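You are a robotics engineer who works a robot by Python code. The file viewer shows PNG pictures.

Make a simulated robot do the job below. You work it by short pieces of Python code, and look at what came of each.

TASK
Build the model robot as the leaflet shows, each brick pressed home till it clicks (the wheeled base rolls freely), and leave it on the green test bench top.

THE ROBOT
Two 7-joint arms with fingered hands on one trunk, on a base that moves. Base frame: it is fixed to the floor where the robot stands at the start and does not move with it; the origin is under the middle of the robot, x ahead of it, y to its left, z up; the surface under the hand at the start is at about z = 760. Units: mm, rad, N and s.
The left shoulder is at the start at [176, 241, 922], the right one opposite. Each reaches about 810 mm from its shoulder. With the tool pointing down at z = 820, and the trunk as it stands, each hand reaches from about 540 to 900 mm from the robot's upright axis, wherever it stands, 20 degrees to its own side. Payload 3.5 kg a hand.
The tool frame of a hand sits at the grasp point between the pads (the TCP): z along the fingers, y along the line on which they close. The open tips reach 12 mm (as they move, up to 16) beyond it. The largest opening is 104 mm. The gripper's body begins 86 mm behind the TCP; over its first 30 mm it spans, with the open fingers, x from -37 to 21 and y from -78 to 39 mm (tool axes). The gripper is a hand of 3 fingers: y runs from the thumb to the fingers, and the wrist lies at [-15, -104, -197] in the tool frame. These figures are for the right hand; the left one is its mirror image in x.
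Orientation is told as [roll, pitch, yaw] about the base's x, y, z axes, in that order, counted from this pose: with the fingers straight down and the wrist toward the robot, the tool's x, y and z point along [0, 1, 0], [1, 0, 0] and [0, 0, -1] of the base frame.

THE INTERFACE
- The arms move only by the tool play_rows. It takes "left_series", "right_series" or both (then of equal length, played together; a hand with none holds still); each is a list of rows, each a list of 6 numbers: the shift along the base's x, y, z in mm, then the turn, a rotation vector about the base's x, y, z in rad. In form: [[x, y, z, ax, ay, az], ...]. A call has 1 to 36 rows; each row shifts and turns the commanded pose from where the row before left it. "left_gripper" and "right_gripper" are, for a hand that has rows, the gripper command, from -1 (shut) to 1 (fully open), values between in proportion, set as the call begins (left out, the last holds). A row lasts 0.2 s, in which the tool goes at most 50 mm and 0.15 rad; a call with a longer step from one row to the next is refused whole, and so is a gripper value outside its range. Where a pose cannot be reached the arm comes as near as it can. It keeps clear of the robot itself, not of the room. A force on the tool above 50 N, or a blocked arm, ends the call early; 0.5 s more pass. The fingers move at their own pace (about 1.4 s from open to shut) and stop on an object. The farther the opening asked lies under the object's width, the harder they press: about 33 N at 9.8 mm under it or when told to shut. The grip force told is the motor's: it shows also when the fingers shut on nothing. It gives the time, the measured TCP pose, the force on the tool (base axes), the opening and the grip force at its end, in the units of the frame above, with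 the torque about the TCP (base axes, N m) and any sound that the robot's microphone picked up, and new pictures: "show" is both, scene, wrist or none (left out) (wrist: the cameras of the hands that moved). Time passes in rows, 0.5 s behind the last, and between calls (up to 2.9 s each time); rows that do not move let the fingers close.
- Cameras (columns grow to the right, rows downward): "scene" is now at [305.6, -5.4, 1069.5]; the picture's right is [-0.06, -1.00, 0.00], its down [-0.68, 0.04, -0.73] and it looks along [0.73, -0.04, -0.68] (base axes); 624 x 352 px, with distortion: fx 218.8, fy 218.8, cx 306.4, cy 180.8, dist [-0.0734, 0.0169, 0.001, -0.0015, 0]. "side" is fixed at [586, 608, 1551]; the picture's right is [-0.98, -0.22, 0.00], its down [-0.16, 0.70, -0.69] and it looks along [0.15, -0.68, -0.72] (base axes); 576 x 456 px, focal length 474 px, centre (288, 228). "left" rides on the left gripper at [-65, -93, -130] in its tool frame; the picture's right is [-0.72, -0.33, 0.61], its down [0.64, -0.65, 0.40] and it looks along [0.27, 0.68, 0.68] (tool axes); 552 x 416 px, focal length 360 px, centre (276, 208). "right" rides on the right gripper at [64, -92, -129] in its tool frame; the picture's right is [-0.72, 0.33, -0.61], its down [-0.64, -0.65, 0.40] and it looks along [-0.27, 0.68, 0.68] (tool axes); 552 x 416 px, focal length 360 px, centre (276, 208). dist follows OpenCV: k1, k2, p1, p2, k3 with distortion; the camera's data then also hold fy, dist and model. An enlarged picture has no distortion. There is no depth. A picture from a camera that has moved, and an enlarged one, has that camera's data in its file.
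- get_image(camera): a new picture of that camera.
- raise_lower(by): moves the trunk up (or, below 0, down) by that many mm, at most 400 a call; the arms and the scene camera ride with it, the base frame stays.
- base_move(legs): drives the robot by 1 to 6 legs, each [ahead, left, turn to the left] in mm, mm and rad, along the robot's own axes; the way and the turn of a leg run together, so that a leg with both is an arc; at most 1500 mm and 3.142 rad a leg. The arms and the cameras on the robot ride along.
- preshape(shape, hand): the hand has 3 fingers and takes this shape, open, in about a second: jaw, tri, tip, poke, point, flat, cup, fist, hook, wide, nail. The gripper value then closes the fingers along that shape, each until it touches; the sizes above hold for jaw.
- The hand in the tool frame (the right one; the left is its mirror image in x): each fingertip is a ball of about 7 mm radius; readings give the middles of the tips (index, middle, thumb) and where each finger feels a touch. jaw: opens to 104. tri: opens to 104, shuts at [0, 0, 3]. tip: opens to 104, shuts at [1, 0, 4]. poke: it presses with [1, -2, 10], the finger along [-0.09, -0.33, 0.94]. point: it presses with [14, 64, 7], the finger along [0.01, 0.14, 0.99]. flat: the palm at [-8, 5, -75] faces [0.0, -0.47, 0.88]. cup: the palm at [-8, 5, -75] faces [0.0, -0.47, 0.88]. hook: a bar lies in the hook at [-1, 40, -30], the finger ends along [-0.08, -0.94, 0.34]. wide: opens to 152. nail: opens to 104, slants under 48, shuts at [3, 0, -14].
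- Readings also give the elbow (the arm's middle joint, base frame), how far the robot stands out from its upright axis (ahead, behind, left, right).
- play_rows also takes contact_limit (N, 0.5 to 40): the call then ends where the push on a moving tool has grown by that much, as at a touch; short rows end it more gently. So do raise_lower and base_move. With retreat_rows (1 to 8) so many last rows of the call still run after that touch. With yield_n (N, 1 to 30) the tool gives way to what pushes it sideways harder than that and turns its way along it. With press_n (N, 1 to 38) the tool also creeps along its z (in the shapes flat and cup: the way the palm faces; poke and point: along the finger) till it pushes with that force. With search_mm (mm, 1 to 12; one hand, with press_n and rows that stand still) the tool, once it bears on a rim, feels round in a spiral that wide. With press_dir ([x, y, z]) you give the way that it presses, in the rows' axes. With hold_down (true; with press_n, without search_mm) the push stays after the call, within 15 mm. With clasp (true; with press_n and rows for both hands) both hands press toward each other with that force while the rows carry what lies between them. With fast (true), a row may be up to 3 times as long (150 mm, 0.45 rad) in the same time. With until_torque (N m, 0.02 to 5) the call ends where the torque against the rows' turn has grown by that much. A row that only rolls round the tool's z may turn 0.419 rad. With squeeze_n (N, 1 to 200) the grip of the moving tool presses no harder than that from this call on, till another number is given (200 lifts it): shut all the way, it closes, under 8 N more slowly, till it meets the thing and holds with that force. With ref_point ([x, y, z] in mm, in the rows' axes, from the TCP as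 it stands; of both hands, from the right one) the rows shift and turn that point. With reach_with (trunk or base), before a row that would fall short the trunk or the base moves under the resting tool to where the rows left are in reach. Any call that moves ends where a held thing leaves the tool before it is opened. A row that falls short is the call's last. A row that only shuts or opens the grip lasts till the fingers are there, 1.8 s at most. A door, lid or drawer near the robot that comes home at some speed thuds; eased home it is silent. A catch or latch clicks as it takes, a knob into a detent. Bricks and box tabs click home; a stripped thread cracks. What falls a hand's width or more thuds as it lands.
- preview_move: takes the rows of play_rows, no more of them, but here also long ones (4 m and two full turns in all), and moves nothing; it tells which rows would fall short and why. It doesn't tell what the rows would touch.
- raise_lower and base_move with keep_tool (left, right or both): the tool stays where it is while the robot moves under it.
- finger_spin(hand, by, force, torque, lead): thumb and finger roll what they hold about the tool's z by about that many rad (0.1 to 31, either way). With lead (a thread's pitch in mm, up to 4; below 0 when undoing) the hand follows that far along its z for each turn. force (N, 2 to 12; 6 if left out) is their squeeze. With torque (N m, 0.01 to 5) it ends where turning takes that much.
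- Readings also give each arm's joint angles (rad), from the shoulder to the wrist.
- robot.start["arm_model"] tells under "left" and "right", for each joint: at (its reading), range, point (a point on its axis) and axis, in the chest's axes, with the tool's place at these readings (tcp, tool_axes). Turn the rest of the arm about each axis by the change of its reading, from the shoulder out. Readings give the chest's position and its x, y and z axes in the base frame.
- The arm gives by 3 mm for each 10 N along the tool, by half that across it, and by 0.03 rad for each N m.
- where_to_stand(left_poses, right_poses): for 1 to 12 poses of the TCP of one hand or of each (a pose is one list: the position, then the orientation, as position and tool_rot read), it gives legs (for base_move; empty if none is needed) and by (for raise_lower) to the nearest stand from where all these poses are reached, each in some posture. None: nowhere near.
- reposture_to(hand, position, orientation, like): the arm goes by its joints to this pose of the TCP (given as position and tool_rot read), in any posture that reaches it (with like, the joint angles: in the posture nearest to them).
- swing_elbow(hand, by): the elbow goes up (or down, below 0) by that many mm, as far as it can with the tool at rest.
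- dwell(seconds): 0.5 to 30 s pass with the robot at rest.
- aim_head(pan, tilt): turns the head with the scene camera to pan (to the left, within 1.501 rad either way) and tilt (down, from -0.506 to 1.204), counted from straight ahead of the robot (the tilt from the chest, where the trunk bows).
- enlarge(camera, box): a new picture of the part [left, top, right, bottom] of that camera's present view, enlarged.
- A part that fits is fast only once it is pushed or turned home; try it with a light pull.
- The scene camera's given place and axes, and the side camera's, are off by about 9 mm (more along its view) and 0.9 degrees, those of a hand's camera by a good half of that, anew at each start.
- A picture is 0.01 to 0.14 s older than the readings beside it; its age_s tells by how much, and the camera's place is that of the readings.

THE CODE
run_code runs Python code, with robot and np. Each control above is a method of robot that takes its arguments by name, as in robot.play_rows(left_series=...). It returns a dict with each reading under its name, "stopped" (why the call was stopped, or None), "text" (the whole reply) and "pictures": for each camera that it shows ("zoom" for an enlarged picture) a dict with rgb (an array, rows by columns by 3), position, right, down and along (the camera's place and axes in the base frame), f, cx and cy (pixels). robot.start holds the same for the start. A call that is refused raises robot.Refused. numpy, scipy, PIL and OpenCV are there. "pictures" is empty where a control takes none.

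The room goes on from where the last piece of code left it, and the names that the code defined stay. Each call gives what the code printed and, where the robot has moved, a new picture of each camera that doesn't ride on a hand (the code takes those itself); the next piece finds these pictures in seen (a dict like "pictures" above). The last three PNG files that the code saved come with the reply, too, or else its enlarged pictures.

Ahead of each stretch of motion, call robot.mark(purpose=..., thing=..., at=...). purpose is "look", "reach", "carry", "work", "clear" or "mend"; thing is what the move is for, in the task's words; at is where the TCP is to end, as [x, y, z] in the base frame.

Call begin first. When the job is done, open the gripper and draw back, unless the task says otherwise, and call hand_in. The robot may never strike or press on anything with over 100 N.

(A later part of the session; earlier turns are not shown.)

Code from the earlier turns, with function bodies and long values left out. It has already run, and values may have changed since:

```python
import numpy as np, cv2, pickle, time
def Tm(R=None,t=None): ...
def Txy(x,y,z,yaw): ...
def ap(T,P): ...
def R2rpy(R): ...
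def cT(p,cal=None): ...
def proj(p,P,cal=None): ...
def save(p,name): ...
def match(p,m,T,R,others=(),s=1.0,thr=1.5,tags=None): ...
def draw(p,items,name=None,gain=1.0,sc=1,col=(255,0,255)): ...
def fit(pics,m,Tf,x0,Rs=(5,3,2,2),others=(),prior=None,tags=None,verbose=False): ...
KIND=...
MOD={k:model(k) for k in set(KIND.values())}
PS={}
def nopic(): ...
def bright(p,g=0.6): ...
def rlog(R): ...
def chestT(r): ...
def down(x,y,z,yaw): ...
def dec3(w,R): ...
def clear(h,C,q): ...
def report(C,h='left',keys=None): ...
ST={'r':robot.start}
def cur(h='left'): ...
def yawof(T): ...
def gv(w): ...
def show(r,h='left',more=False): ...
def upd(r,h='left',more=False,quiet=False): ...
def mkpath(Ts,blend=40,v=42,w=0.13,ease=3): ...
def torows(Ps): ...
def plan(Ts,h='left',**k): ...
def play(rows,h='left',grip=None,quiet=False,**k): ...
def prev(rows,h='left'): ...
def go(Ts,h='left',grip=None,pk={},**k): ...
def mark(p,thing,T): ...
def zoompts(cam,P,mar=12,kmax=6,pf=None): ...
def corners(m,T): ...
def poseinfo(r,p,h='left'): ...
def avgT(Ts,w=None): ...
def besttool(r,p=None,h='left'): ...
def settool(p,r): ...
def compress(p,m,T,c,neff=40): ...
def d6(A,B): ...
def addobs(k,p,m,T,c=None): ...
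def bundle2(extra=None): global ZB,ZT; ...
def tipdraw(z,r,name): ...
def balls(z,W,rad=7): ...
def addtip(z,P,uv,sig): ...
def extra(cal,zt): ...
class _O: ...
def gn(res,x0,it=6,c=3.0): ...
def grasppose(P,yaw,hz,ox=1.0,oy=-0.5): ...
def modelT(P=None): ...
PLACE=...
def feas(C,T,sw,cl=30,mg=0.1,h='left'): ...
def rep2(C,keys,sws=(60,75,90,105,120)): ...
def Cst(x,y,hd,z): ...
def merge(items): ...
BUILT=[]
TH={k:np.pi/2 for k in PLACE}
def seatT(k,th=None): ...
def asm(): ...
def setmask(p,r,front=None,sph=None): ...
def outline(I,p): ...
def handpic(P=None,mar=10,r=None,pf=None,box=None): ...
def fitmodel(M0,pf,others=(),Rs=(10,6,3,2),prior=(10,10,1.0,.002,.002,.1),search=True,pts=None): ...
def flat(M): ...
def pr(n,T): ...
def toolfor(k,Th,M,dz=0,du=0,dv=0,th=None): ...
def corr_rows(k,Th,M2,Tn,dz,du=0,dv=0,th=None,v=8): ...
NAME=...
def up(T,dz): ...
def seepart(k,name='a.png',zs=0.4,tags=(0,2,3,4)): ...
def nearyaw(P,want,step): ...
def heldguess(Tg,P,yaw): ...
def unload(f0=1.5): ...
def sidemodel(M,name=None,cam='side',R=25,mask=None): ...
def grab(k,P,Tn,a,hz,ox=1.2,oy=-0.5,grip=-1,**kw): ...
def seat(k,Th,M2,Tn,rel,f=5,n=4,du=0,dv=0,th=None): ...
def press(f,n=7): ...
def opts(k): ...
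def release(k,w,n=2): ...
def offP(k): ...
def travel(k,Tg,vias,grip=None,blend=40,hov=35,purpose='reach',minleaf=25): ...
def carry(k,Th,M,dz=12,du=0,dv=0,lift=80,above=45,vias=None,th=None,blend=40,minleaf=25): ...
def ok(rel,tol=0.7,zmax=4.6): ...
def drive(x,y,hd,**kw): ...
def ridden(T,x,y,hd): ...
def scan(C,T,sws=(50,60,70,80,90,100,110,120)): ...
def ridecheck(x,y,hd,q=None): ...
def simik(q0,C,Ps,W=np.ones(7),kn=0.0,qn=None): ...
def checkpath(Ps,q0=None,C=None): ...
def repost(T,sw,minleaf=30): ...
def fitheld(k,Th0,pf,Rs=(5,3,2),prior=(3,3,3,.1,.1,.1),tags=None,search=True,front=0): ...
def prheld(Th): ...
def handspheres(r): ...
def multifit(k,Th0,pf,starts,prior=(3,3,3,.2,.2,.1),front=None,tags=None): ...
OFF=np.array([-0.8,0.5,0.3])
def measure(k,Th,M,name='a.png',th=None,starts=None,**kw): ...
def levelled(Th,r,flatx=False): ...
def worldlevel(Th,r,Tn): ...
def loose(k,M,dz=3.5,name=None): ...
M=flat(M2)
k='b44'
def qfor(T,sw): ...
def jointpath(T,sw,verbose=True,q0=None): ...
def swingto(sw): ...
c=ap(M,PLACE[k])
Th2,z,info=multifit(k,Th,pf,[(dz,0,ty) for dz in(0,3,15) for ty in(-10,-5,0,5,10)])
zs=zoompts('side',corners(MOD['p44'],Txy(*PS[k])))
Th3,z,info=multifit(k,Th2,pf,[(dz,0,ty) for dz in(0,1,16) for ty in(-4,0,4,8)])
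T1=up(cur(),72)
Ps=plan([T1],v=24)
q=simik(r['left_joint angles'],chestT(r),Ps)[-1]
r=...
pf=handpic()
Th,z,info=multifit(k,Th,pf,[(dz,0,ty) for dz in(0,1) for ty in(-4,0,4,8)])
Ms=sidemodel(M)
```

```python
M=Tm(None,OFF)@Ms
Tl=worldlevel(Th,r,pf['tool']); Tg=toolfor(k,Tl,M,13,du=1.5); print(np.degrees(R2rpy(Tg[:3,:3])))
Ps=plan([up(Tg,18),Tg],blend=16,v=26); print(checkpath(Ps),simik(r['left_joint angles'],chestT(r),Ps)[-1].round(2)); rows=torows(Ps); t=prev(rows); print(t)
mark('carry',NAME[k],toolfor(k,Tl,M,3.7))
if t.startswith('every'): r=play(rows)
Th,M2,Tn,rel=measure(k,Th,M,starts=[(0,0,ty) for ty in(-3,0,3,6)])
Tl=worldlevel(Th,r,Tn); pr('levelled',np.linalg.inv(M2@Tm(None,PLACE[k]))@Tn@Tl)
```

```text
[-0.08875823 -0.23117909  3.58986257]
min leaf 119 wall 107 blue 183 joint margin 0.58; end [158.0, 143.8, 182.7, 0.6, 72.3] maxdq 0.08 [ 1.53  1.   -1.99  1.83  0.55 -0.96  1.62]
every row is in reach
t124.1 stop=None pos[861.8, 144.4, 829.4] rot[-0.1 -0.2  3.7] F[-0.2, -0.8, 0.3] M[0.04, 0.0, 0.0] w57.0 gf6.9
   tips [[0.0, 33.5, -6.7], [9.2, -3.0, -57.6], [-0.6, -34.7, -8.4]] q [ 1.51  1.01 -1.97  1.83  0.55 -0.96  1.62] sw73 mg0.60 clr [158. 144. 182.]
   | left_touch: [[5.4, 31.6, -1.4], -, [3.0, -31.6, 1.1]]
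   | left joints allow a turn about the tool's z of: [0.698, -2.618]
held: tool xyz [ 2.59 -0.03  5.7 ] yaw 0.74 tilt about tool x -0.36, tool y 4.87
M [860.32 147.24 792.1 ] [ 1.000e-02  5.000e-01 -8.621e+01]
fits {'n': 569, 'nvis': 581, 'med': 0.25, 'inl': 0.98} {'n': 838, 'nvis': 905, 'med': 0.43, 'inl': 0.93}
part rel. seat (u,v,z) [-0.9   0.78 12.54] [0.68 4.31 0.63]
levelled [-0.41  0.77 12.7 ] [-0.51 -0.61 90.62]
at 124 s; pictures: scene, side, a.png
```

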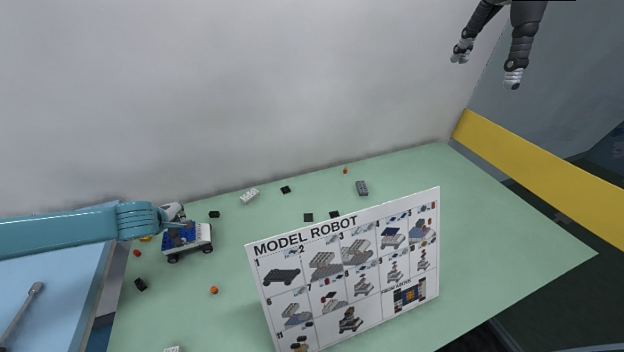

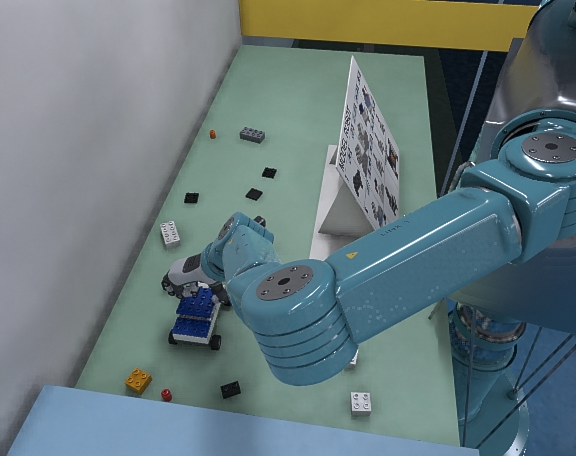

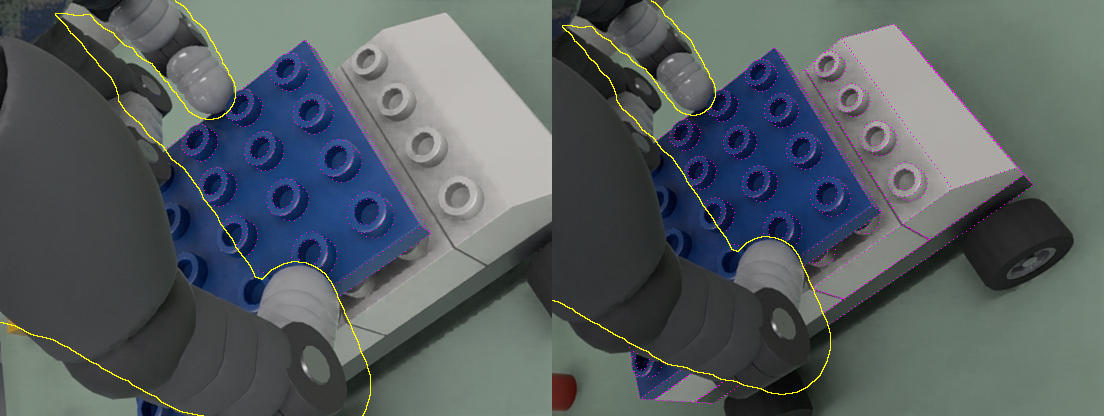

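```python
_fm=fitmodel
def fitmodel(M0,pf,others=(),Rs=(8,5,3,2),prior=(10,10,1.0,.0002,.0002,.1),search=True,pts=None):
    M0=Txy(M0[0,3],M0[1,3],M0[2,3],np.arctan2(M0[1,0],M0[0,0])); return _fm(M0,pf,others,Rs,prior,search,pts)
Th,M2,Tn,rel=measure(k,Th,M2,starts=[(0,0,0)],name=None)
Tl=worldlevel(Th,r,Tn); pr('levelled',np.linalg.inv(M2@Tm(None,PLACE[k]))@Tn@Tl)
def sidecheck(k,rel,Ms,name='b.png',th=None):
    m=MOD[KIND[k]]; T0=Ms@Tm(None,PLACE[k])@rel@Txy(0,0,0,TH[k] if th is None else th)
    z=zoompts('side',corners(m,T0),mar=4)
    x,info=fit([z],m,lambda v:Tm(None,[v[0],v[1],0])@T0@Txy(0,0,0,v[2]),np.zeros(3),Rs=(5,3,2),prior=[2,2,.01]); T=Tm(None,[x[0],x[1],0])@T0@Txy(0,0,0,x[2])
    print('side says move (u,v)',(Ms[:3,:3].T@np.r_[x[:2],0])[:2].round(2),'yaw',np.degrees(x[2]).round(2),{a:round(b,2) for a,b in info.items()})
    if name: draw(z,[(m,T),(asm(),Ms)],name,gain=0.7)
sidecheck(k,rel,Ms)
```

```text
held: tool xyz [ 2.61 -0.04  5.66] yaw 0.74 tilt about tool x -0.36, tool y 4.93
M [860.33 147.26 792.1 ] [  0.     0.51 -86.2 ]
fits {'n': 566, 'nvis': 580, 'med': 0.25, 'inl': 0.98} {'n': 827, 'nvis': 904, 'med': 0.4, 'inl': 0.93}
part rel. seat (u,v,z) [-0.9   0.76 12.58] [0.68 4.36 0.63]
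levelled [-0.41  0.75 12.74] [-0.52 -0.62 90.61]
side says move (u,v) [0.73 0.05] yaw 0.12 {'n': 733, 'nvis': 963, 'med': 0.26, 'inl': 0.93}
at 124 s; pictures: b.png
```

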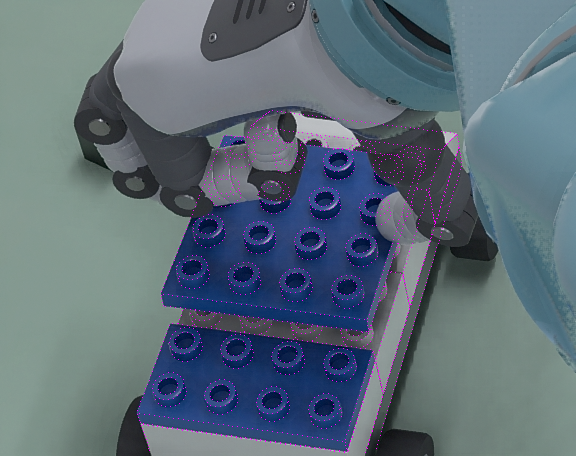

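```python
def fit(pics,m,Tf,x0,Rs=(5,3,2,2),others=(),prior=None,tags=None,verbose=False):
    x=np.array(x0,float); xp=x.copy()
    for R in Rs:
        Mt=[(p,match(p,m,Tf(x),R,others,tags=tags)) for p in pics]; Mt=[(p,c) for p,c in Mt if c is not None and len(c['idx'])]; fs=max(0.5,R/4)
        def dat(x):
            T=Tf(x); return np.concatenate([((proj(p,ap(T,m['P'][c['idx']]))-c['q'])*c['n']).sum(1)*c['w'] for p,c in Mt])
        for it in range(6):
            e=dat(x); J=np.stack([(dat(x+1e-5*d)-e)/1e-5 for d in np.eye(len(x))],1); w=1/np.sqrt(1+(e/fs)**2)
            A=J*w[:,None]; b=e*w; pw=1/np.array(prior,float) if prior is not None else np.full(len(x),1e-3)
            x=x-np.linalg.lstsq(np.vstack([A,np.diag(pw)]),np.r_[b,(x-xp)*pw],rcond=None)[0]
    e=dat(x); return x,dict(n=len(e),nvis=sum(c['nvis'] for p,c in Mt),med=float(np.median(np.abs(e))),inl=float((np.abs(e)<1).mean()))
Th,M2,Tn,rel=measure(k,Th,M2,starts=[(0,0,0)],name=None)
Tl=worldlevel(Th,r,Tn); pr('levelled',np.linalg.inv(M2@Tm(None,PLACE[k]))@Tn@Tl)
sidecheck(k,rel,Ms,name=None); nopic()
```

```text
held: tool xyz [ 2.61 -0.02  5.69] yaw 0.73 tilt about tool x -0.38, tool y 4.90
M [860.29 147.21 792.03] [ -0.     0.   -86.38]
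fits {'n': 562, 'nvis': 581, 'med': 0.25, 'inl': 0.99} {'n': 829, 'nvis': 900, 'med': 0.45, 'inl': 0.82}
part rel. seat (u,v,z) [-0.68  0.81 12.63] [0.71 4.84 0.8 ]
levelled [-0.19  0.81 12.78] [-1.000e-02 -6.400e-01  9.077e+01]
side says move (u,v) [ 0.33 -0.02] yaw 0.05 {'n': 709, 'nvis': 957, 'med': 0.28, 'inl': 0.94}
at 124 s; pictures: z.png
```

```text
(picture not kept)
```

```python
def setdown(k,Tl,M2,Tn,du=0,dv=0,f=2,n=3,z=5.0,th=None):
    Tg=toolfor(k,Tl,M2,z,du,dv,th); mark('carry',NAME[k],toolfor(k,Tl,M2,3.6,th=th))
    d=np.r_[(Tg-Tn)[:3,3],rlog(Tg[:3,:3]@Tn[:3,:3].T)]
    return play([np.r_[d[:2],d[2]*0.2,d[3:]],[0,0,d[2]*0.5,0,0,0],[0,0,d[2]*0.3,0,0,0]]+[[0]*6]*n,press_n=f,press_dir=[0,0,-1])
r=setdown(k,Tl,M2,Tn,du=0.1)
Th,M2,Tn,rel=measure(k,Tl,M2,starts=[(dz,0,ty) for ty in(0,3) for dz in (0,-1.5)])
```

```text
t125.7 stop=None pos[860.6, 144.1, 819.9] rot[0.1 0.2 3.1] F[-0.4, 0.7, 2.0] M[0.0, -0.01, 0.05] w56.6 gf7.4
   tips [[0.2, 32.9, -8.1], [9.2, -3.0, -57.6], [-0.8, -35.3, -7.8]] q [ 1.49  1.   -1.96  1.81  0.54 -0.94  1.61] sw72 mg0.60 clr [161. 144. 179.]
   | left_mean force: [0.19, 0.21, 3.23]
   | left_touch: [[2.6, 30.7, -0.7], -, [1.8, -31.3, 0.1]]
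   | left joints allow a turn about the tool's z of: [0.698, -2.443]
held: tool xyz [ 2.23 -0.25  5.56] yaw 0.47 tilt about tool x -0.39, tool y 0.22
M [860.08 146.11 792.11] [ -0.     0.   -86.42]
fits {'n': 573, 'nvis': 584, 'med': 0.25, 'inl': 0.98} {'n': 796, 'nvis': 853, 'med': 0.46, 'inl': 0.84}
part rel. seat (u,v,z) [-0.24  0.05  3.6 ] [0.28 0.3  0.04]
at 126 s; pictures: scene, side, a.png
```

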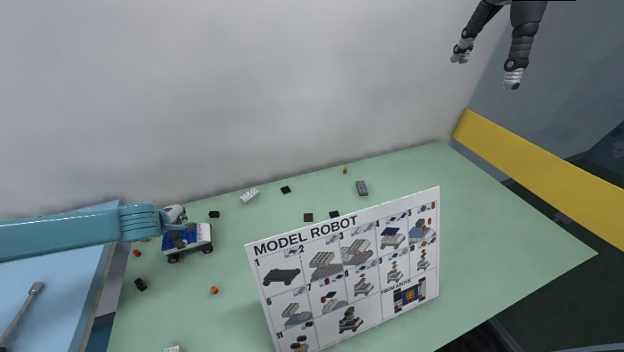

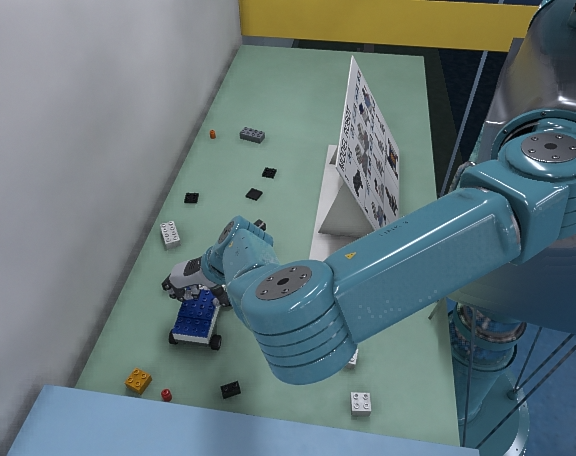

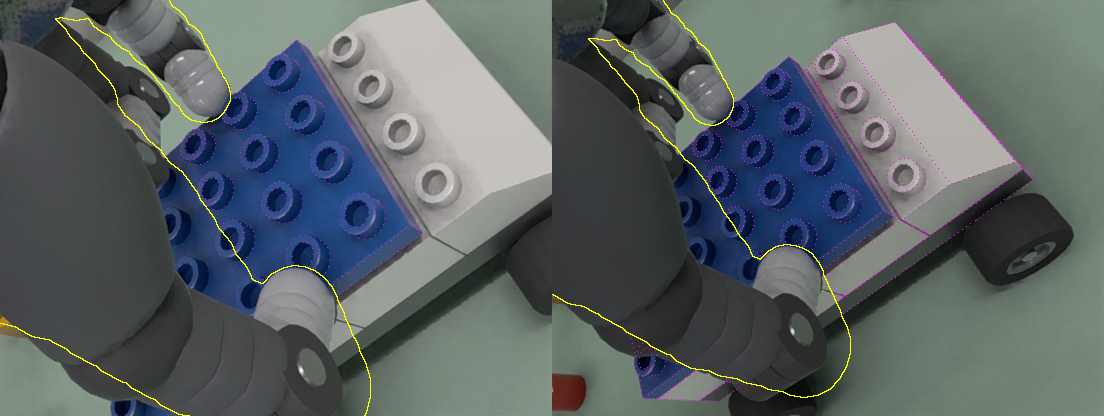

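```python
mark('clear',NAME[k],up(cur(),22))
r=play([[0,0,2.5,0,0,0],[0,0,4,0,0,0],[0,0,8,0,0,0]],grip=gv(64),quiet=True)
ya=np.arctan2(M2[1,0],M2[0,0])+np.pi/2
def presspose(k,M2,du,dv,z,ya,load=(-4.5,0)):
    c=ap(M2,np.array(PLACE[k],float)+[du,dv,z]); T=down(c[0],c[1],c[2]-7.0,ya); T[:3,3]-=T[:3,:3]@np.array([load[0],load[1],0]); return T
Tp=presspose(k,M2,23,0,3.6+10.6,ya); T0=up(Tn,14.5)
mark('work',NAME[k],up(Tp,-3.5))
r=play(torows(mkpath([T0,up(Tp,20),up(Tp,7)],v=8,blend=8,ease=1)),grip=gv(3))
M2,Tn,rel=loose(k,M2,name='a.png')
```

```text
t128.3 stop=None pos[860.6, 127.8, 824.9] rot[-0.3  0.3  3.1] F[0.0, 0.4, 0.4] M[-0.01, -0.01, 0.01] w32.9 gf0.1
   tips [[-2.1, 22.3, -13.4], [9.3, -2.4, -46.4], [-1.3, -25.5, -15.1]] q [ 1.48  0.97 -1.94  1.82  0.56 -0.98  1.62] sw74 mg0.63 clr [150. 145. 195.]
   | left joints allow a turn about the tool's z of: [0.698, -2.443]
M [859.9  146.71 792.11] [ -0.     0.   -86.57]
part rel. seat [-0.19  0.03  3.58] [0.21 0.24 0.05]
{'n': 308, 'nvis': 402, 'med': 0.33, 'inl': 0.92} {'n': 877, 'nvis': 1046, 'med': 0.44, 'inl': 0.84}
at 129 s; pictures: scene, side, a.png
```

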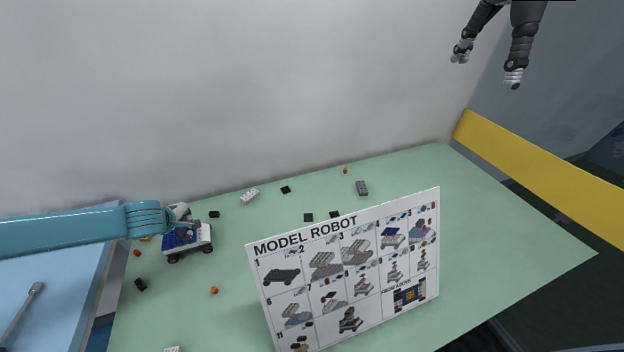

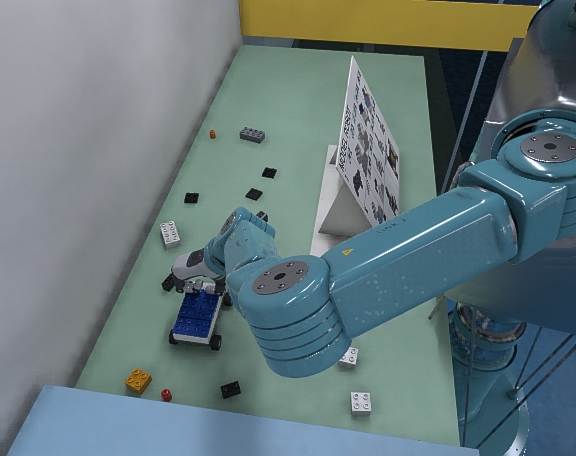

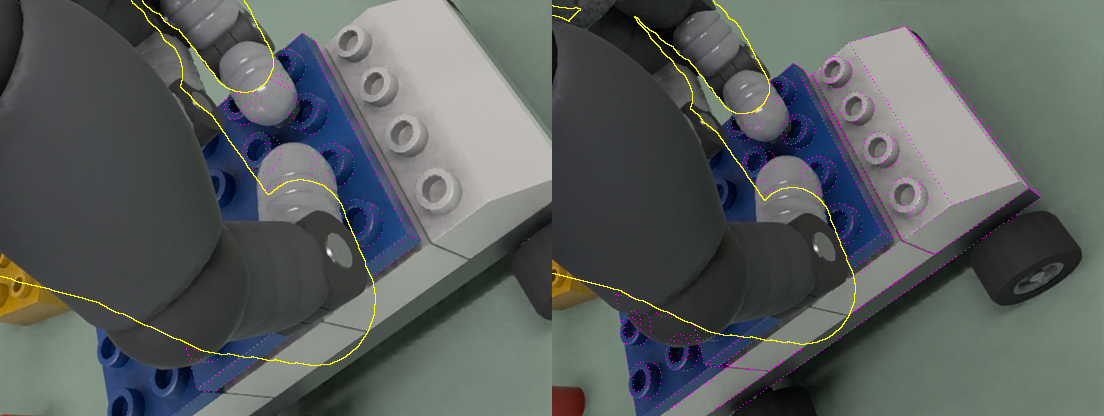

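```python
Tp=presspose(k,M2,23,0,3.6+10.6,ya); d=(Tp-Tn)[:3,3]; print(d.round(1))
r=play([[d[0],d[1],0,0,0,0]],grip=gv(3),squeeze_n=12,quiet=True)
r=play([[0]*6]*9,press_n=34,press_dir=[0,0,-1])
M2,Tn,rel=loose(k,M2,dz=2,name='a.png')
```

```text
[ 0.7  0.  -6.6]
t132.3 stop=None pos[867.0, 124.1, 812.3] rot[-1.1 -1.3  2.9] F[0.0, -0.2, 33.2] M[-0.08, -0.24, -0.09] w5.5 gf9.8
   tips [[-5.2, 5.8, -18.5], [8.9, -2.8, -57.3], [-2.7, -6.1, -19.4]] q [ 1.43  0.94 -1.92  1.76  0.49 -0.94  1.65] sw74 mg0.65 clr [155. 143. 192.]
   | left_mean force: [-0.89, -0.15, 21.93]
   | left_touch: [[-1.0, 21.9, -11.8], -, [-3.8, -4.5, -12.2]]
   | left joints allow a turn about the tool's z of: [0.698, -2.269]
M [860.16 143.09 793.2 ] [ -0.     0.   -86.51]
part rel. seat [-0.21  0.06 -0.02] [-0.23  0.47  0.35]
{'n': 216, 'nvis': 431, 'med': 0.53, 'inl': 0.67} {'n': 952, 'nvis': 1149, 'med': 0.41, 'inl': 0.83}
at 132 s; pictures: scene, side, a.png
```

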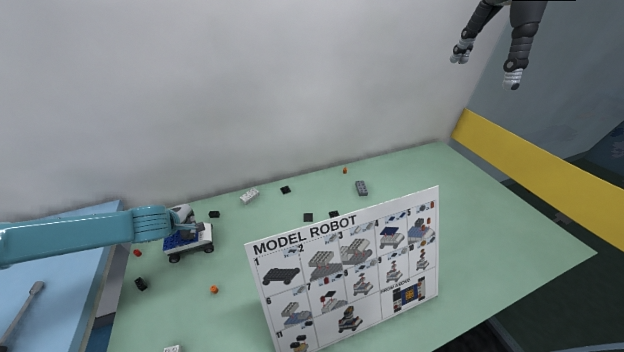

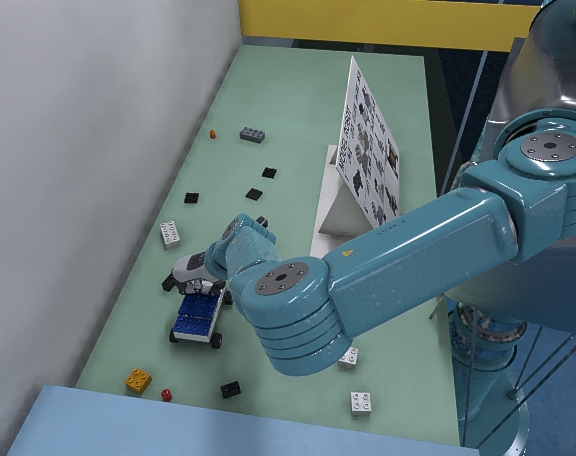

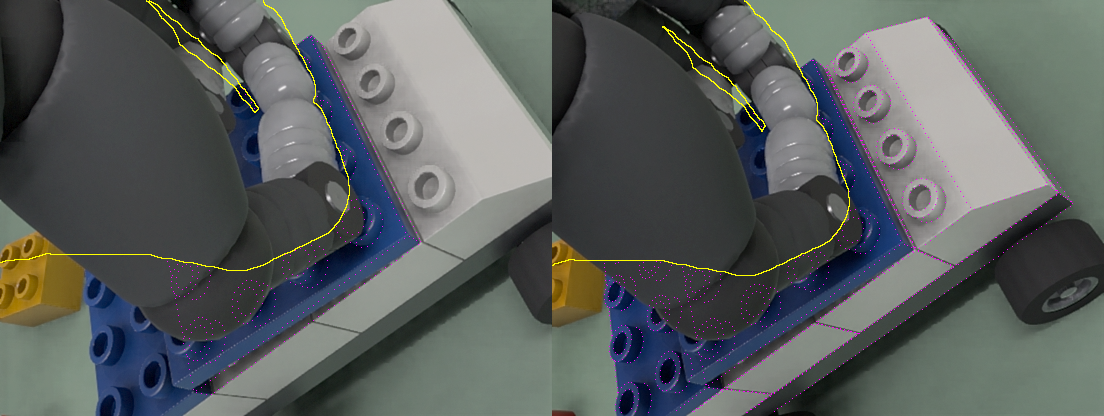

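```python
Mu=M2.copy(); Mu[:3,3]+=[0,3,-1]
Tp=presspose(k,Mu,-23,-1.5,3.6+10.6,ya); Tc=up(Tn,-20); Tc[:3,3]+=[-5,3,0]; Tc[:3,:3]=Tp[:3,:3]   # where the command stands under load
mark('work',NAME[k],up(Tp,-3.5))
rows=torows(mkpath([Tc,up(Tc,36),up(Tp,12),up(Tp,5)],v=16,blend=10,ease=1)); print(np.round(np.cumsum(rows,0)[:,:3]).tolist())
r=play(rows)
M2,Tn,rel=loose(k,Mu,dz=2)
Tp=presspose(k,M2,-23,-1.5,3.6+10.6,ya); d=(Tp-Tn)[:3,3]; print(d.round(1))
if abs(d[0])<4 and abs(d[1])<4:
    r=play([[d[0],d[1],0,0,0,0]]+[[0]*6]*8,press_n=35,press_dir=[0,0,-1])
    M2,Tn,rel=loose(k,M2,dz=1,name='a.png')
```

```text
[[0.0, 0.0, 15.0], [-0.0, 0.0, 30.0], [-1.0, 9.0, 36.0], [-2.0, 24.0, 37.0], [-4.0, 39.0, 38.0], [-5.0, 47.0, 31.0]]
t133.5 stop=stopped in row 4 (left hand): the held thing left the tool; the commanded pose is now the measured one pos[860.4, 131.1, 823.0] rot[-0.2  0.3  3.2] F[0.0, -0.6, -0.4] M[-0.01, -0.05, -0.01] w3.2 gf0.0
   tips [[-3.0, 8.5, -14.0], [8.5, -4.3, -50.0], [-2.1, -8.7, -14.9]] q [ 1.46  0.98 -1.91  1.81  0.56 -0.97  1.6 ] sw75 mg0.66 clr [153. 145. 190.]
   | left joints allow a turn about the tool's z of: [0.698, -2.443]
   | stopped in row 4 (left hand): the held thing left the tool; the commanded pose is now the measured one
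M [858.32 149.64 792.09] [ -0.     0.   -86.58]
part rel. seat [ 0.83 -0.44  1.39] [-0.03  0.9   0.62]
{'n': 315, 'nvis': 478, 'med': 0.5, 'inl': 0.81} {'n': 875, 'nvis': 1114, 'med': 0.36, 'inl': 0.87}
[-5.4 45.5 -5.4]
at 133 s; pictures: scene, side, 493_zoom.png, 494_zoom.png
```

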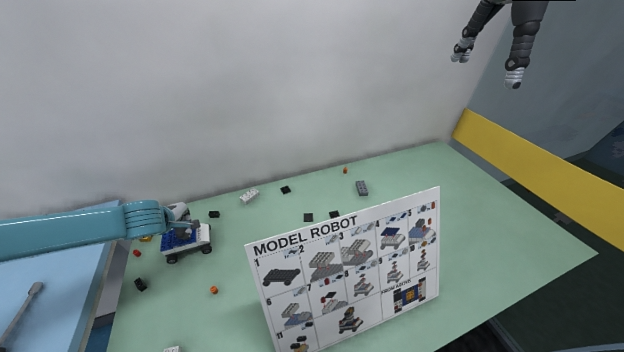

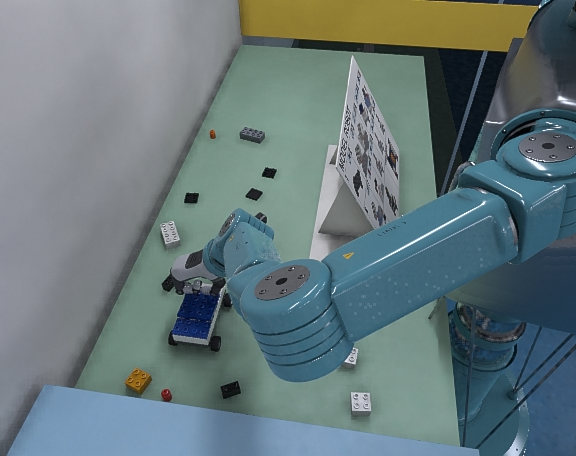

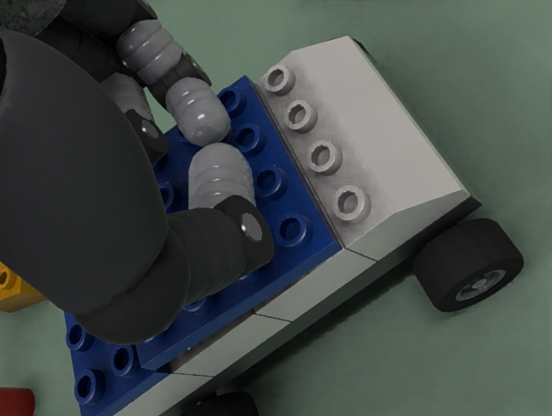

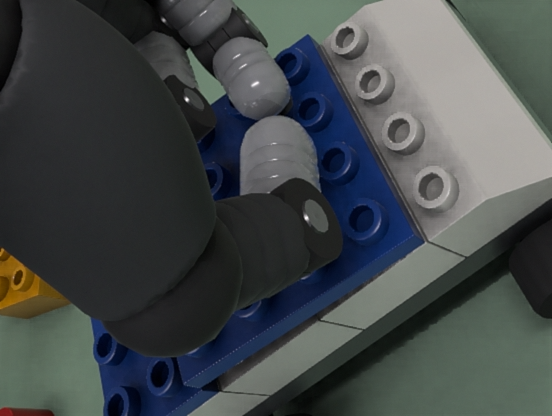

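```python
Tp=presspose(k,M2,-23,-1.5,3.6+10.6,ya)
rows=torows(mkpath([Tn,up(Tn,6),up(Tp,11),up(Tp,5)],v=18,blend=6,ease=1))
mark('work',NAME[k],up(Tp,-3.5))
r=play(rows,quiet=True)
r=play([[0]*6]*9,press_n=35,press_dir=[0,0,-1])
M2,Tn,rel=loose(k,M2,dz=1,name='a.png')
```

```text
t137.0 stop=None pos[859.3, 172.7, 813.9] rot[-1.  -1.4  3.2] F[-4.8, -0.7, 35.7] M[-0.16, -0.16, -0.07] w2.5 gf0.0
   tips [[-3.6, 6.7, -15.1], [8.3, -3.9, -47.3], [-2.3, -7.3, -15.9]] q [ 1.4   1.08 -1.89  1.8   0.47 -0.87  1.59] sw73 mg0.68 clr [182. 146. 147.]
   | left_mean force: [-2.9, -0.18, 24.36]
   | left_touch: [[-6.1, 8.9, -7.6], -, [-3.0, -6.3, -9.3]]
   | left joints allow a turn about the tool's z of: [0.698, -2.443]
M [859.81 142.02 792.21] [ -0.     0.   -86.56]
part rel. seat [-0.1   0.22  0.91] [ 0.16 -2.01  0.04]
{'n': 767, 'nvis': 815, 'med': 0.29, 'inl': 0.93} {'n': 857, 'nvis': 991, 'med': 0.45, 'inl': 0.76}
at 137 s; pictures: scene, side, a.png
```

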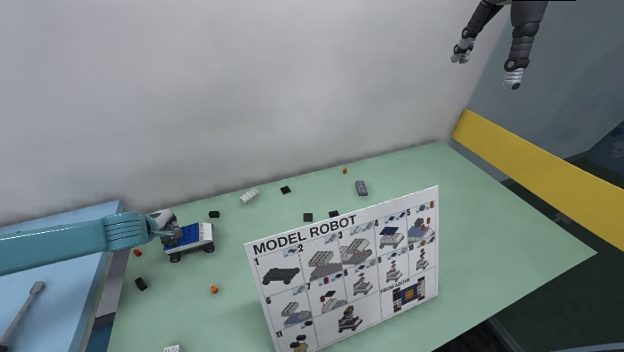

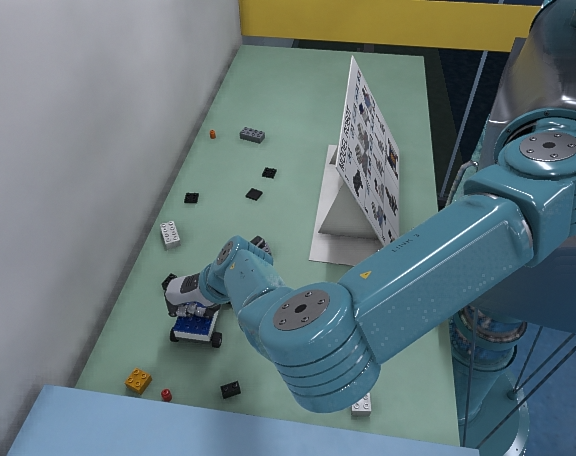

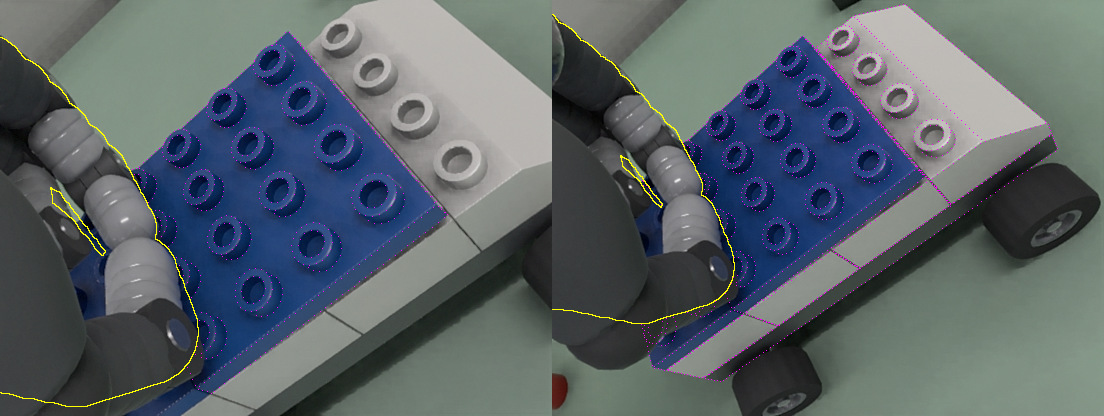

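```python
Mu=M2.copy(); Mu[:3,3]+=[-0.5,4.5,0]
Tp=presspose(k,Mu,12,-1.0,1.5+10.6,ya); Tc=up(Tn,-21.5); Tc[:3,3]+=[-3,4,0]; Tc[:3,:3]=Tp[:3,:3]
mark('work',NAME[k],up(Tp,-1.5))
rows=torows(mkpath([Tc,up(Tc,36),up(Tp,14),up(Tp,6)],v=16,blend=10,ease=1))
r=play(rows)
M2,Tn,rel=loose(k,Mu,dz=1)
Tp=presspose(k,M2,12,-1.0,1.5+10.6,ya); d=(Tp-Tn)[:3,3]; print(d.round(1))
if abs(d[0])<5 and abs(d[1])<6:
    r=play([[d[0],d[1],1,0,0,0]],quiet=True) if np.hypot(*d[:2])>2.5 else None
    r=play([[0,0,0,0,0,0] if r else [d[0],d[1],0,0,0,0]]+[[0]*6]*8,press_n=38,press_dir=[0,0,-1])
    M2,Tn,rel=loose(k,M2,dz=1,name='a.png')
```

```text
t138.6 stop=None pos[859.0, 139.1, 823.8] rot[-0.2 -0.1  3.8] F[-0.1, -0.4, 0.7] M[-0.01, 0.02, 0.03] w4.2 gf0.0
   tips [[-4.6, 9.1, -14.4], [8.3, -3.9, -47.3], [-4.2, -9.0, -14.8]] q [ 1.4   1.01 -1.84  1.83  0.53 -1.    1.58] sw77 mg0.68 clr [155. 148. 184.]
   | left joints allow a turn about the tool's z of: [0.698, -2.618]
M [860.14 146.63 791.03] [ -0.     0.   -86.53]
part rel. seat [-0.18  0.13  0.92] [ 0.11 -2.    0.08]
{'n': 393, 'nvis': 493, 'med': 0.28, 'inl': 0.96} {'n': 976, 'nvis': 1154, 'med': 0.47, 'inl': 0.8}
[ 0.6 -0.1 -9. ]
t140.9 stop=None pos[862.1, 133.1, 813.5] rot[-1.  -1.4  3.3] F[-4.1, 0.2, 40.6] M[-0.09, 0.02, 0.02] w4.1 gf0.0
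   tips [[-4.2, 6.8, -15.2], [8.3, -3.9, -47.3], [-1.7, -8.5, -16.2]] q [ 1.36  0.98 -1.83  1.78  0.48 -0.96  1.61] sw77 mg0.73 clr [159. 143. 184.]
   | left_mean force: [-2.47, -0.28, 26.89]
   | left_touch: [[-4.0, 7.2, -8.3], -, [0.0, -9.9, -8.9]]
   | left joints allow a turn about the tool's z of: [0.698, -2.269]
   | heard: click
M [859.99 140.99 791.96] [ -0.     0.   -86.62]
part rel. seat [-0.14  0.31 -0.33] [0.04 0.34 0.05]
{'n': 364, 'nvis': 458, 'med': 0.33, 'inl': 0.93} {'n': 1033, 'nvis': 1211, 'med': 0.46, 'inl': 0.79}
at 141 s; pictures: scene, side, a.png
```

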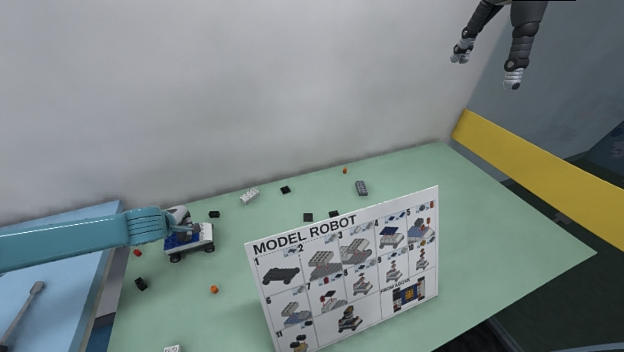

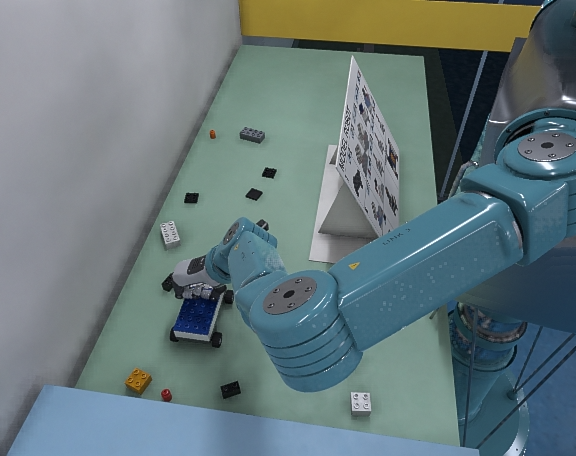

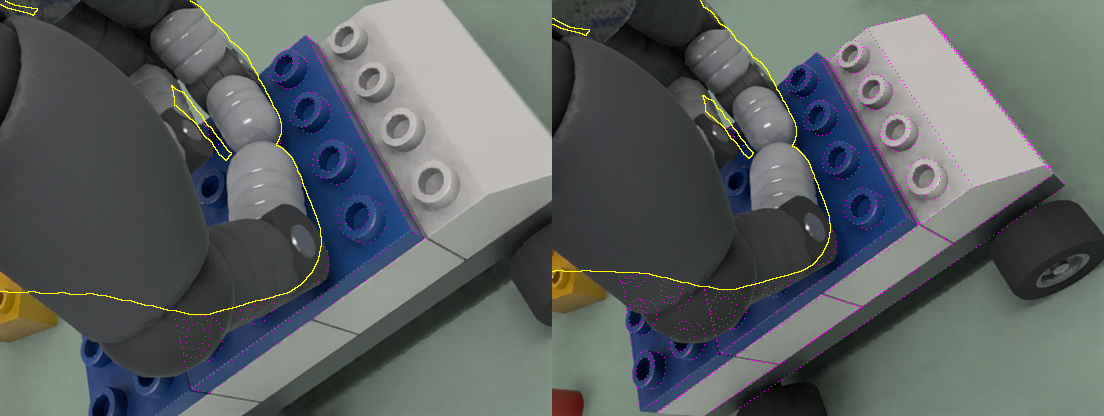

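```python
BUILT.append(k); M=flat(M2)
def cmdpose():
    """where the command stands while the tool pushes down"""
    F=max(0,ST['r']['left_force'][2]); return up(cur(),-F/1.65)
def travel(k,Tg,vias,grip=None,blend=40,hov=35,purpose='reach',minleaf=25,start=None,**pk):
    Ps=mkpath([cur() if start is None else start]+list(vias)+[up(Tg,hov)],blend=blend); s=checkpath(Ps); print(s); rows=torows(Ps); t=prev(rows)
    if not t.startswith('every row'): print('NOT MOVED',t); return None
    if float(s.split()[2])<minleaf: print('NOT MOVED: leaflet'); return None
    mark(purpose,NAME[k],Tg); return play(rows,grip=grip,**pk)
mark('clear',NAME[k],up(cur(),12))
r=play([[0,0,16,0,0,0],[0,0,20,0,0,0]],quiet=True)
k='g22'; a=nearyaw(PS[k],-58,np.pi/2); Tg=grasppose(offP(k),a,18.5)
r=travel(k,Tg,[up(cur(),30),up(Tg,70)],hov=38,blend=30,grip=gv(46),squeeze_n=200)
if r:
    r=upd(robot.preshape(shape='jaw',hand='left'))
    P,Tn=seepart(k)
```

```text
min leaf 50 wall 146 blue 190 joint margin 0.57; end [60.6, 242.3, 243.3, 0.6, 74.2] maxdq 0.12
t144.9 stop=None pos[791.1, -43.7, 815.4] rot[  0.2   0.3 -58.3] F[-0.3, 0.0, 0.1] M[-0.01, 0.04, -0.02] w45.8 gf0.0
   tips [[-1.3, 30.2, -13.4], [8.3, -3.9, -47.3], [-1.2, -30.8, -15.0]] q [ 1.52  0.7  -2.    1.75  0.86 -0.5   0.7 ] sw74 mg0.56 clr [ 61. 241. 245.]
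   | left joints allow a turn about the tool's z of: [0.175, -2.967]
t145.8 stop=None pos[791.3, -43.7, 815.4] rot[  0.2   0.3 -58.3] F[-0.9, 1.1, -0.1] M[-0.01, 0.0, 0.0] w99.3 gf0.1
   tips [[-6.3, 58.7, 2.8], [11.9, 54.6, 4.5], [-1.5, -57.9, 2.4]] q [ 1.52  0.7  -2.    1.75  0.86 -0.5   0.7 ] sw74 mg0.56 clr [ 61. 241. 245.]
g22 seen [791.2 -42.7 759.1] d [-0.5  0.7 -0. ] dyaw 0.1 {'n': 275, 'nvis': 292, 'med': 0.33, 'inl': 0.94}
at 146 s; pictures: scene, side, a.png
```

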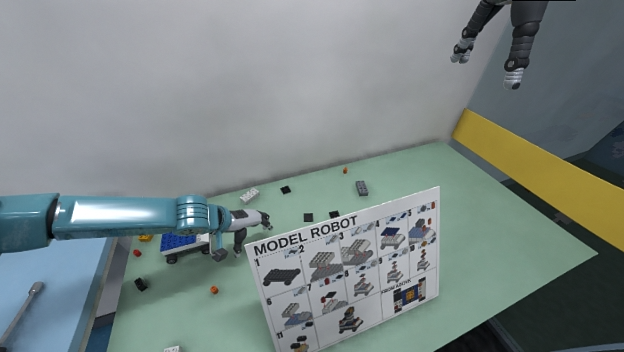

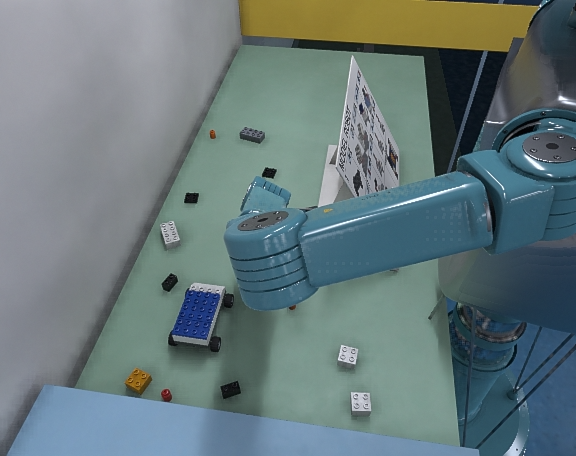

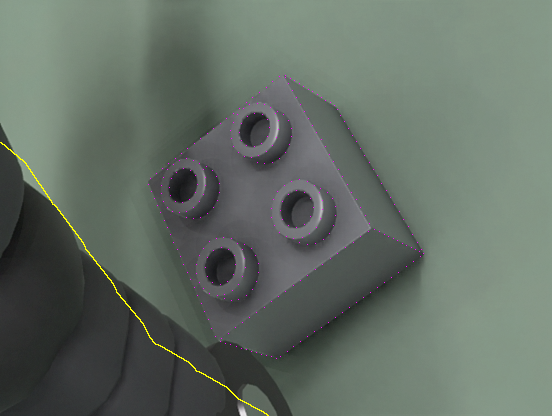

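```python
def grab(k,P,Tn,a,hz,ox=1.2,oy=-0.5,w=None,grip=-1,**kw):
    Tg=grasppose(P,a,hz,ox,oy); mark('reach',NAME[k],Tg)
    play(torows(mkpath([Tn,Tg],v=16,ease=2)),grip=None if w is None else gv(w),quiet=True); play([[0]*6],grip=grip,**kw)
    return heldguess(Tg,P,a)
Ms=sidemodel(M); M=Tm(None,OFF)@Ms
Th=grab(k,P,Tn,nearyaw(P,-58,np.pi/2),19,w=48)
pf=handpic(); Th,z,info=fitheld(k,Th,pf); prheld(Th); print(info)
r=carry(k,Th,M,dz=12,lift=75,above=25,blend=30)
Th,M2,Tn,rel=measure(k,Th,M)
```

```text
side M [860.86 150.49 791.3 ] [  0.     0.   -86.97]
{'n': 2281, 'nvis': 2353, 'med': 0.36, 'inl': 0.91}
t148.4 stop=None pos[788.8, -44.6, 779.1] rot[ -0.3  -0.1 -58.3] F[-1.0, 0.6, 0.3] M[0.01, 0.01, 0.05] w26.5 gf32.6
   tips [[-5.9, 19.3, 4.8], [10.9, 18.9, 5.2], [-0.1, -22.3, 2.9]] q [ 1.41  0.67 -1.98  1.66  0.78 -0.45  0.71] sw74 mg0.58 clr [ 76. 243. 220.]
   | left_mean force: [0.02, -0.11, 0.15]
   | left_touch: [[-5.9, 15.1, 3.7], [11.2, 15.1, 3.6], [-0.1, -16.7, 2.7]]
   | left joints allow a turn about the tool's z of: [0.175, -3.142]
held: tool xyz [ 2.36 -1.72 18.52] yaw 0.66 tilt about tool x 0.72, tool y 0.21
{'n': 161, 'nvis': 172, 'med': 0.3906212048229574, 'inl': 0.9813664596273292}
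min leaf 48 wall 143 blue 180 joint margin 0.56; end [158.0, 143.3, 180.5, 0.6, 77.8] maxdq 0.12
t151.5 stop=None pos[861.8, 151.5, 847.2] rot[ 0.2 -0.6  2.3] F[0.5, -0.1, 0.3] M[-0.02, 0.02, -0.01] w20.5 gf23.9
   tips [[-4.9, 19.8, 3.7], [12.1, 14.0, 2.8], [-1.0, -16.6, 2.2]] q [ 1.43  1.07 -1.81  1.87  0.57 -1.    1.49] sw78 mg0.65 clr [157. 145. 181.]
   | left_touch: [[-4.6, 18.9, 3.6], [9.2, 12.5, 4.2], [-2.1, -13.2, 1.1]]
   | left joints allow a turn about the tool's z of: [0.698, -2.443]
held: tool xyz [ 7.64  2.11 17.49] yaw 0.09 tilt about tool x -0.45, tool y 0.60
M [858.73 150.66 791.64] [  0.     0.   -86.92]
fits {'n': 54, 'nvis': 127, 'med': 0.57, 'inl': 0.76} {'n': 1679, 'nvis': 1943, 'med': 0.36, 'inl': 0.9}
part rel. seat (u,v,z) [-8.14  5.57 11.87] [ 1.12  0.79 -0.64]
at 151 s; pictures: scene, side, a.png
```

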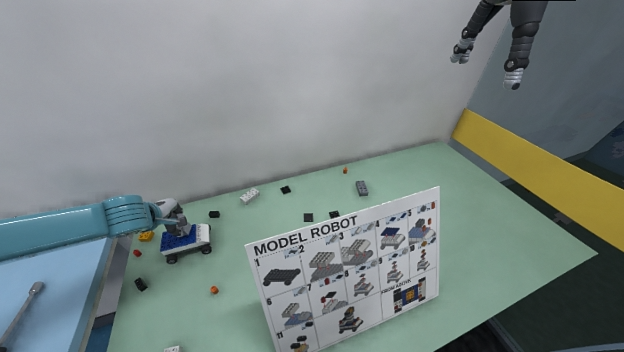

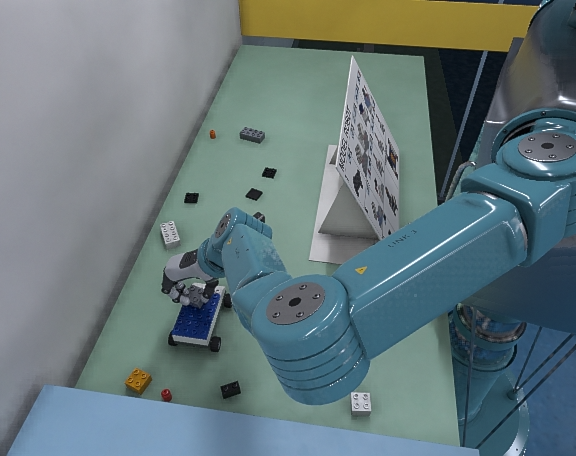

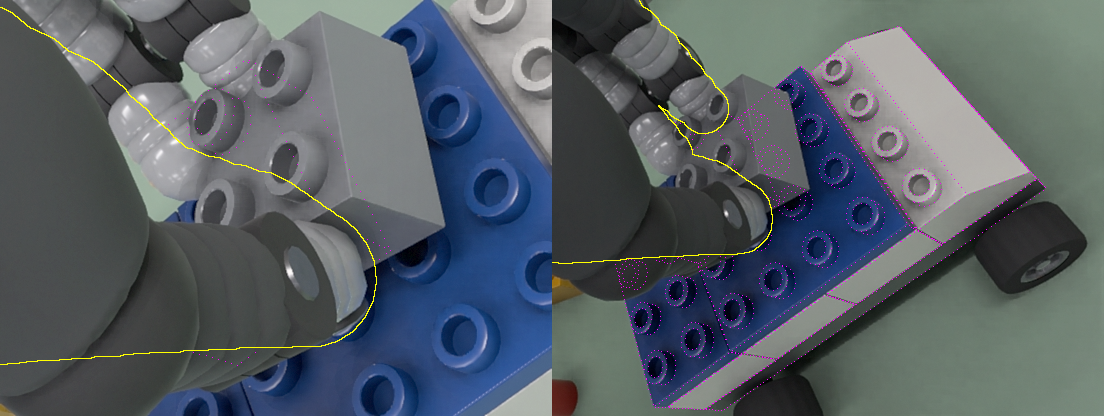

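```python
pf=handpic(); z=handpic(box=[215,195,355,335]); zg=z; save(bright(z,0.8),'a.png')
zs=zoompts('side',ap(pf['tool'],[[0,30,20],[0,-30,20],[0,0,-20]]),mar=2); save(bright(zs,0.8),'b.png')
```

```text
at 151 s; pictures: a.png, b.png
```

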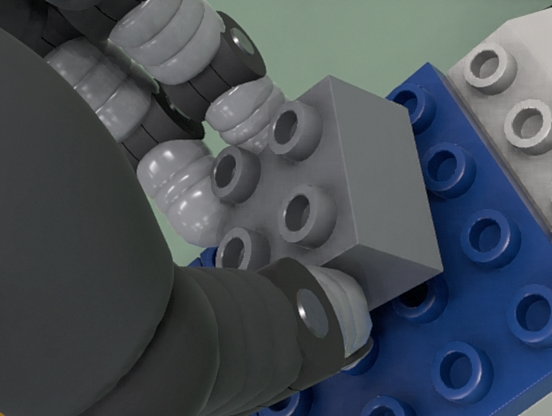

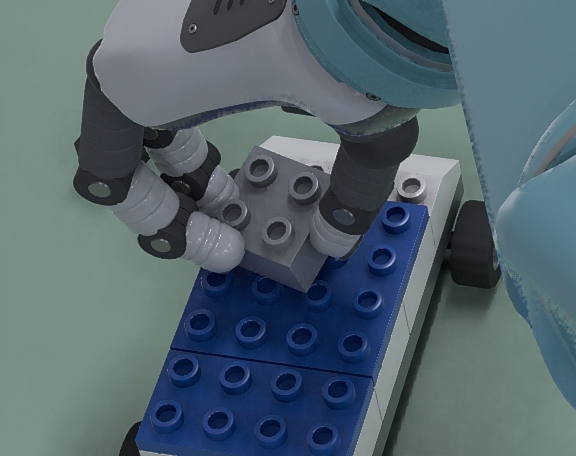

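```python
def pnp(z,obj,img):
    K=np.array([[z['f'],0,z['cx']-0.5],[0,z['f'],z['cy']-0.5],[0,0,1]])
    ok_,rv,tv=cv2.solvePnP(np.array(obj,float),np.array(img,float),K,None,flags=cv2.SOLVEPNP_SQPNP)
    return cT(z)@Tm(cv2.Rodrigues(rv)[0],tv.ravel())
T=pnp(zg,[(15.9,-15.9,19.2),(-15.9,-15.9,19.2),(15.9,-15.9,0.3),(-15.9,-15.9,0.3),(8,-8,23.4),(-8,-8,23.4),(8,8,23.4),(-8,8,23.4)],[(329,75),(358,243),(407,108),(443,270),(286,127),(297,211),(226,172),(231,256)])
Th=np.linalg.inv(zg['tool'])@T
Th,z,info=fitheld(k,Th,pf,search=False,front=None); prheld(Th); print(info); pr('world',pf['tool']@Th)
print('tips in part frame',ap(np.linalg.inv(Th),np.array(r['left_fingertips'])).round(1),'touch',ap(np.linalg.inv(Th),np.array(r['left_touch'])).round(1))
print('corners above plate top',(corners(MOD['22'],pf['tool']@Th)[::2,2]-M2[2,3]-25.6).round(1))
draw(z,[(MOD['22'],pf['tool']@Th)],'a.png',gain=0.8)
```

```text
held: tool xyz [-8.37  0.89 17.76] yaw -14.71 tilt about tool x 5.81, tool y -11.05
{'n': 128, 'nvis': 144, 'med': 0.22838397841820968, 'inl': 0.9375}
world [863.29 143.04 828.77] [-11.81   2.12 -13.21]
tips in part frame [[ 16.6   5.1  16.3]
 [  6.4  19.5  19.8]
 [-19.5  -0.7  14.8]] touch [[ 15.6   5.1  16.4]
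 [  5.8  16.7  17.8]
 [-16.   -1.2  16. ]]
corners above plate top [15.4  8.9 14.2  7.7]
at 151 s; pictures: a.png
```

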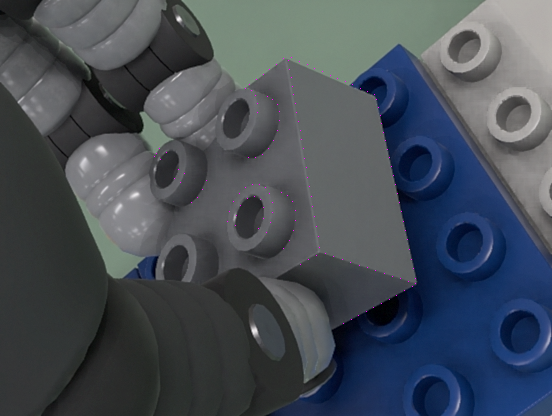

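```python
mark('mend',NAME[k],toolfor(k,Th,M2,3.6))
r=play([[0]*6]*2,squeeze_n=10)
Th,M2,Tn,rel=measure(k,Th,M2,starts=[(0,tx,ty) for tx in(-6,0,6) for ty in(-8,0,8)])
```

```text
t152.3 stop=None pos[861.6, 151.2, 847.4] rot[ 0.2 -0.6  2.2] F[0.9, 0.3, -0.1] M[-0.01, -0.03, 0.0] w21.4 gf8.2
   tips [[-7.0, 18.3, 4.3], [10.9, 16.1, 2.8], [2.9, -19.0, 2.8]] q [ 1.43  1.07 -1.81  1.87  0.57 -1.    1.49] sw78 mg0.65 clr [157. 145. 181.]
   | left_mean force: [0.07, 0.04, 0.16]
   | left_touch: [[-6.3, 17.5, 4.1], [7.8, 13.7, 4.5], [0.4, -13.3, 2.9]]
   | left joints allow a turn about the tool's z of: [0.698, -2.443]
held: tool xyz [-5.6  -1.49 18.44] yaw -19.66 tilt about tool x 6.98, tool y -8.96
M [858.77 150.89 791.59] [ -0.     0.   -86.99]
fits {'n': 88, 'nvis': 146, 'med': 0.38, 'inl': 0.83} {'n': 1623, 'nvis': 1778, 'med': 0.34, 'inl': 0.89}
part rel. seat (u,v,z) [ 5.55  1.55 11.06] [ -2.96 -10.37 -20.73]
at 152 s; pictures: scene, side, a.png
```

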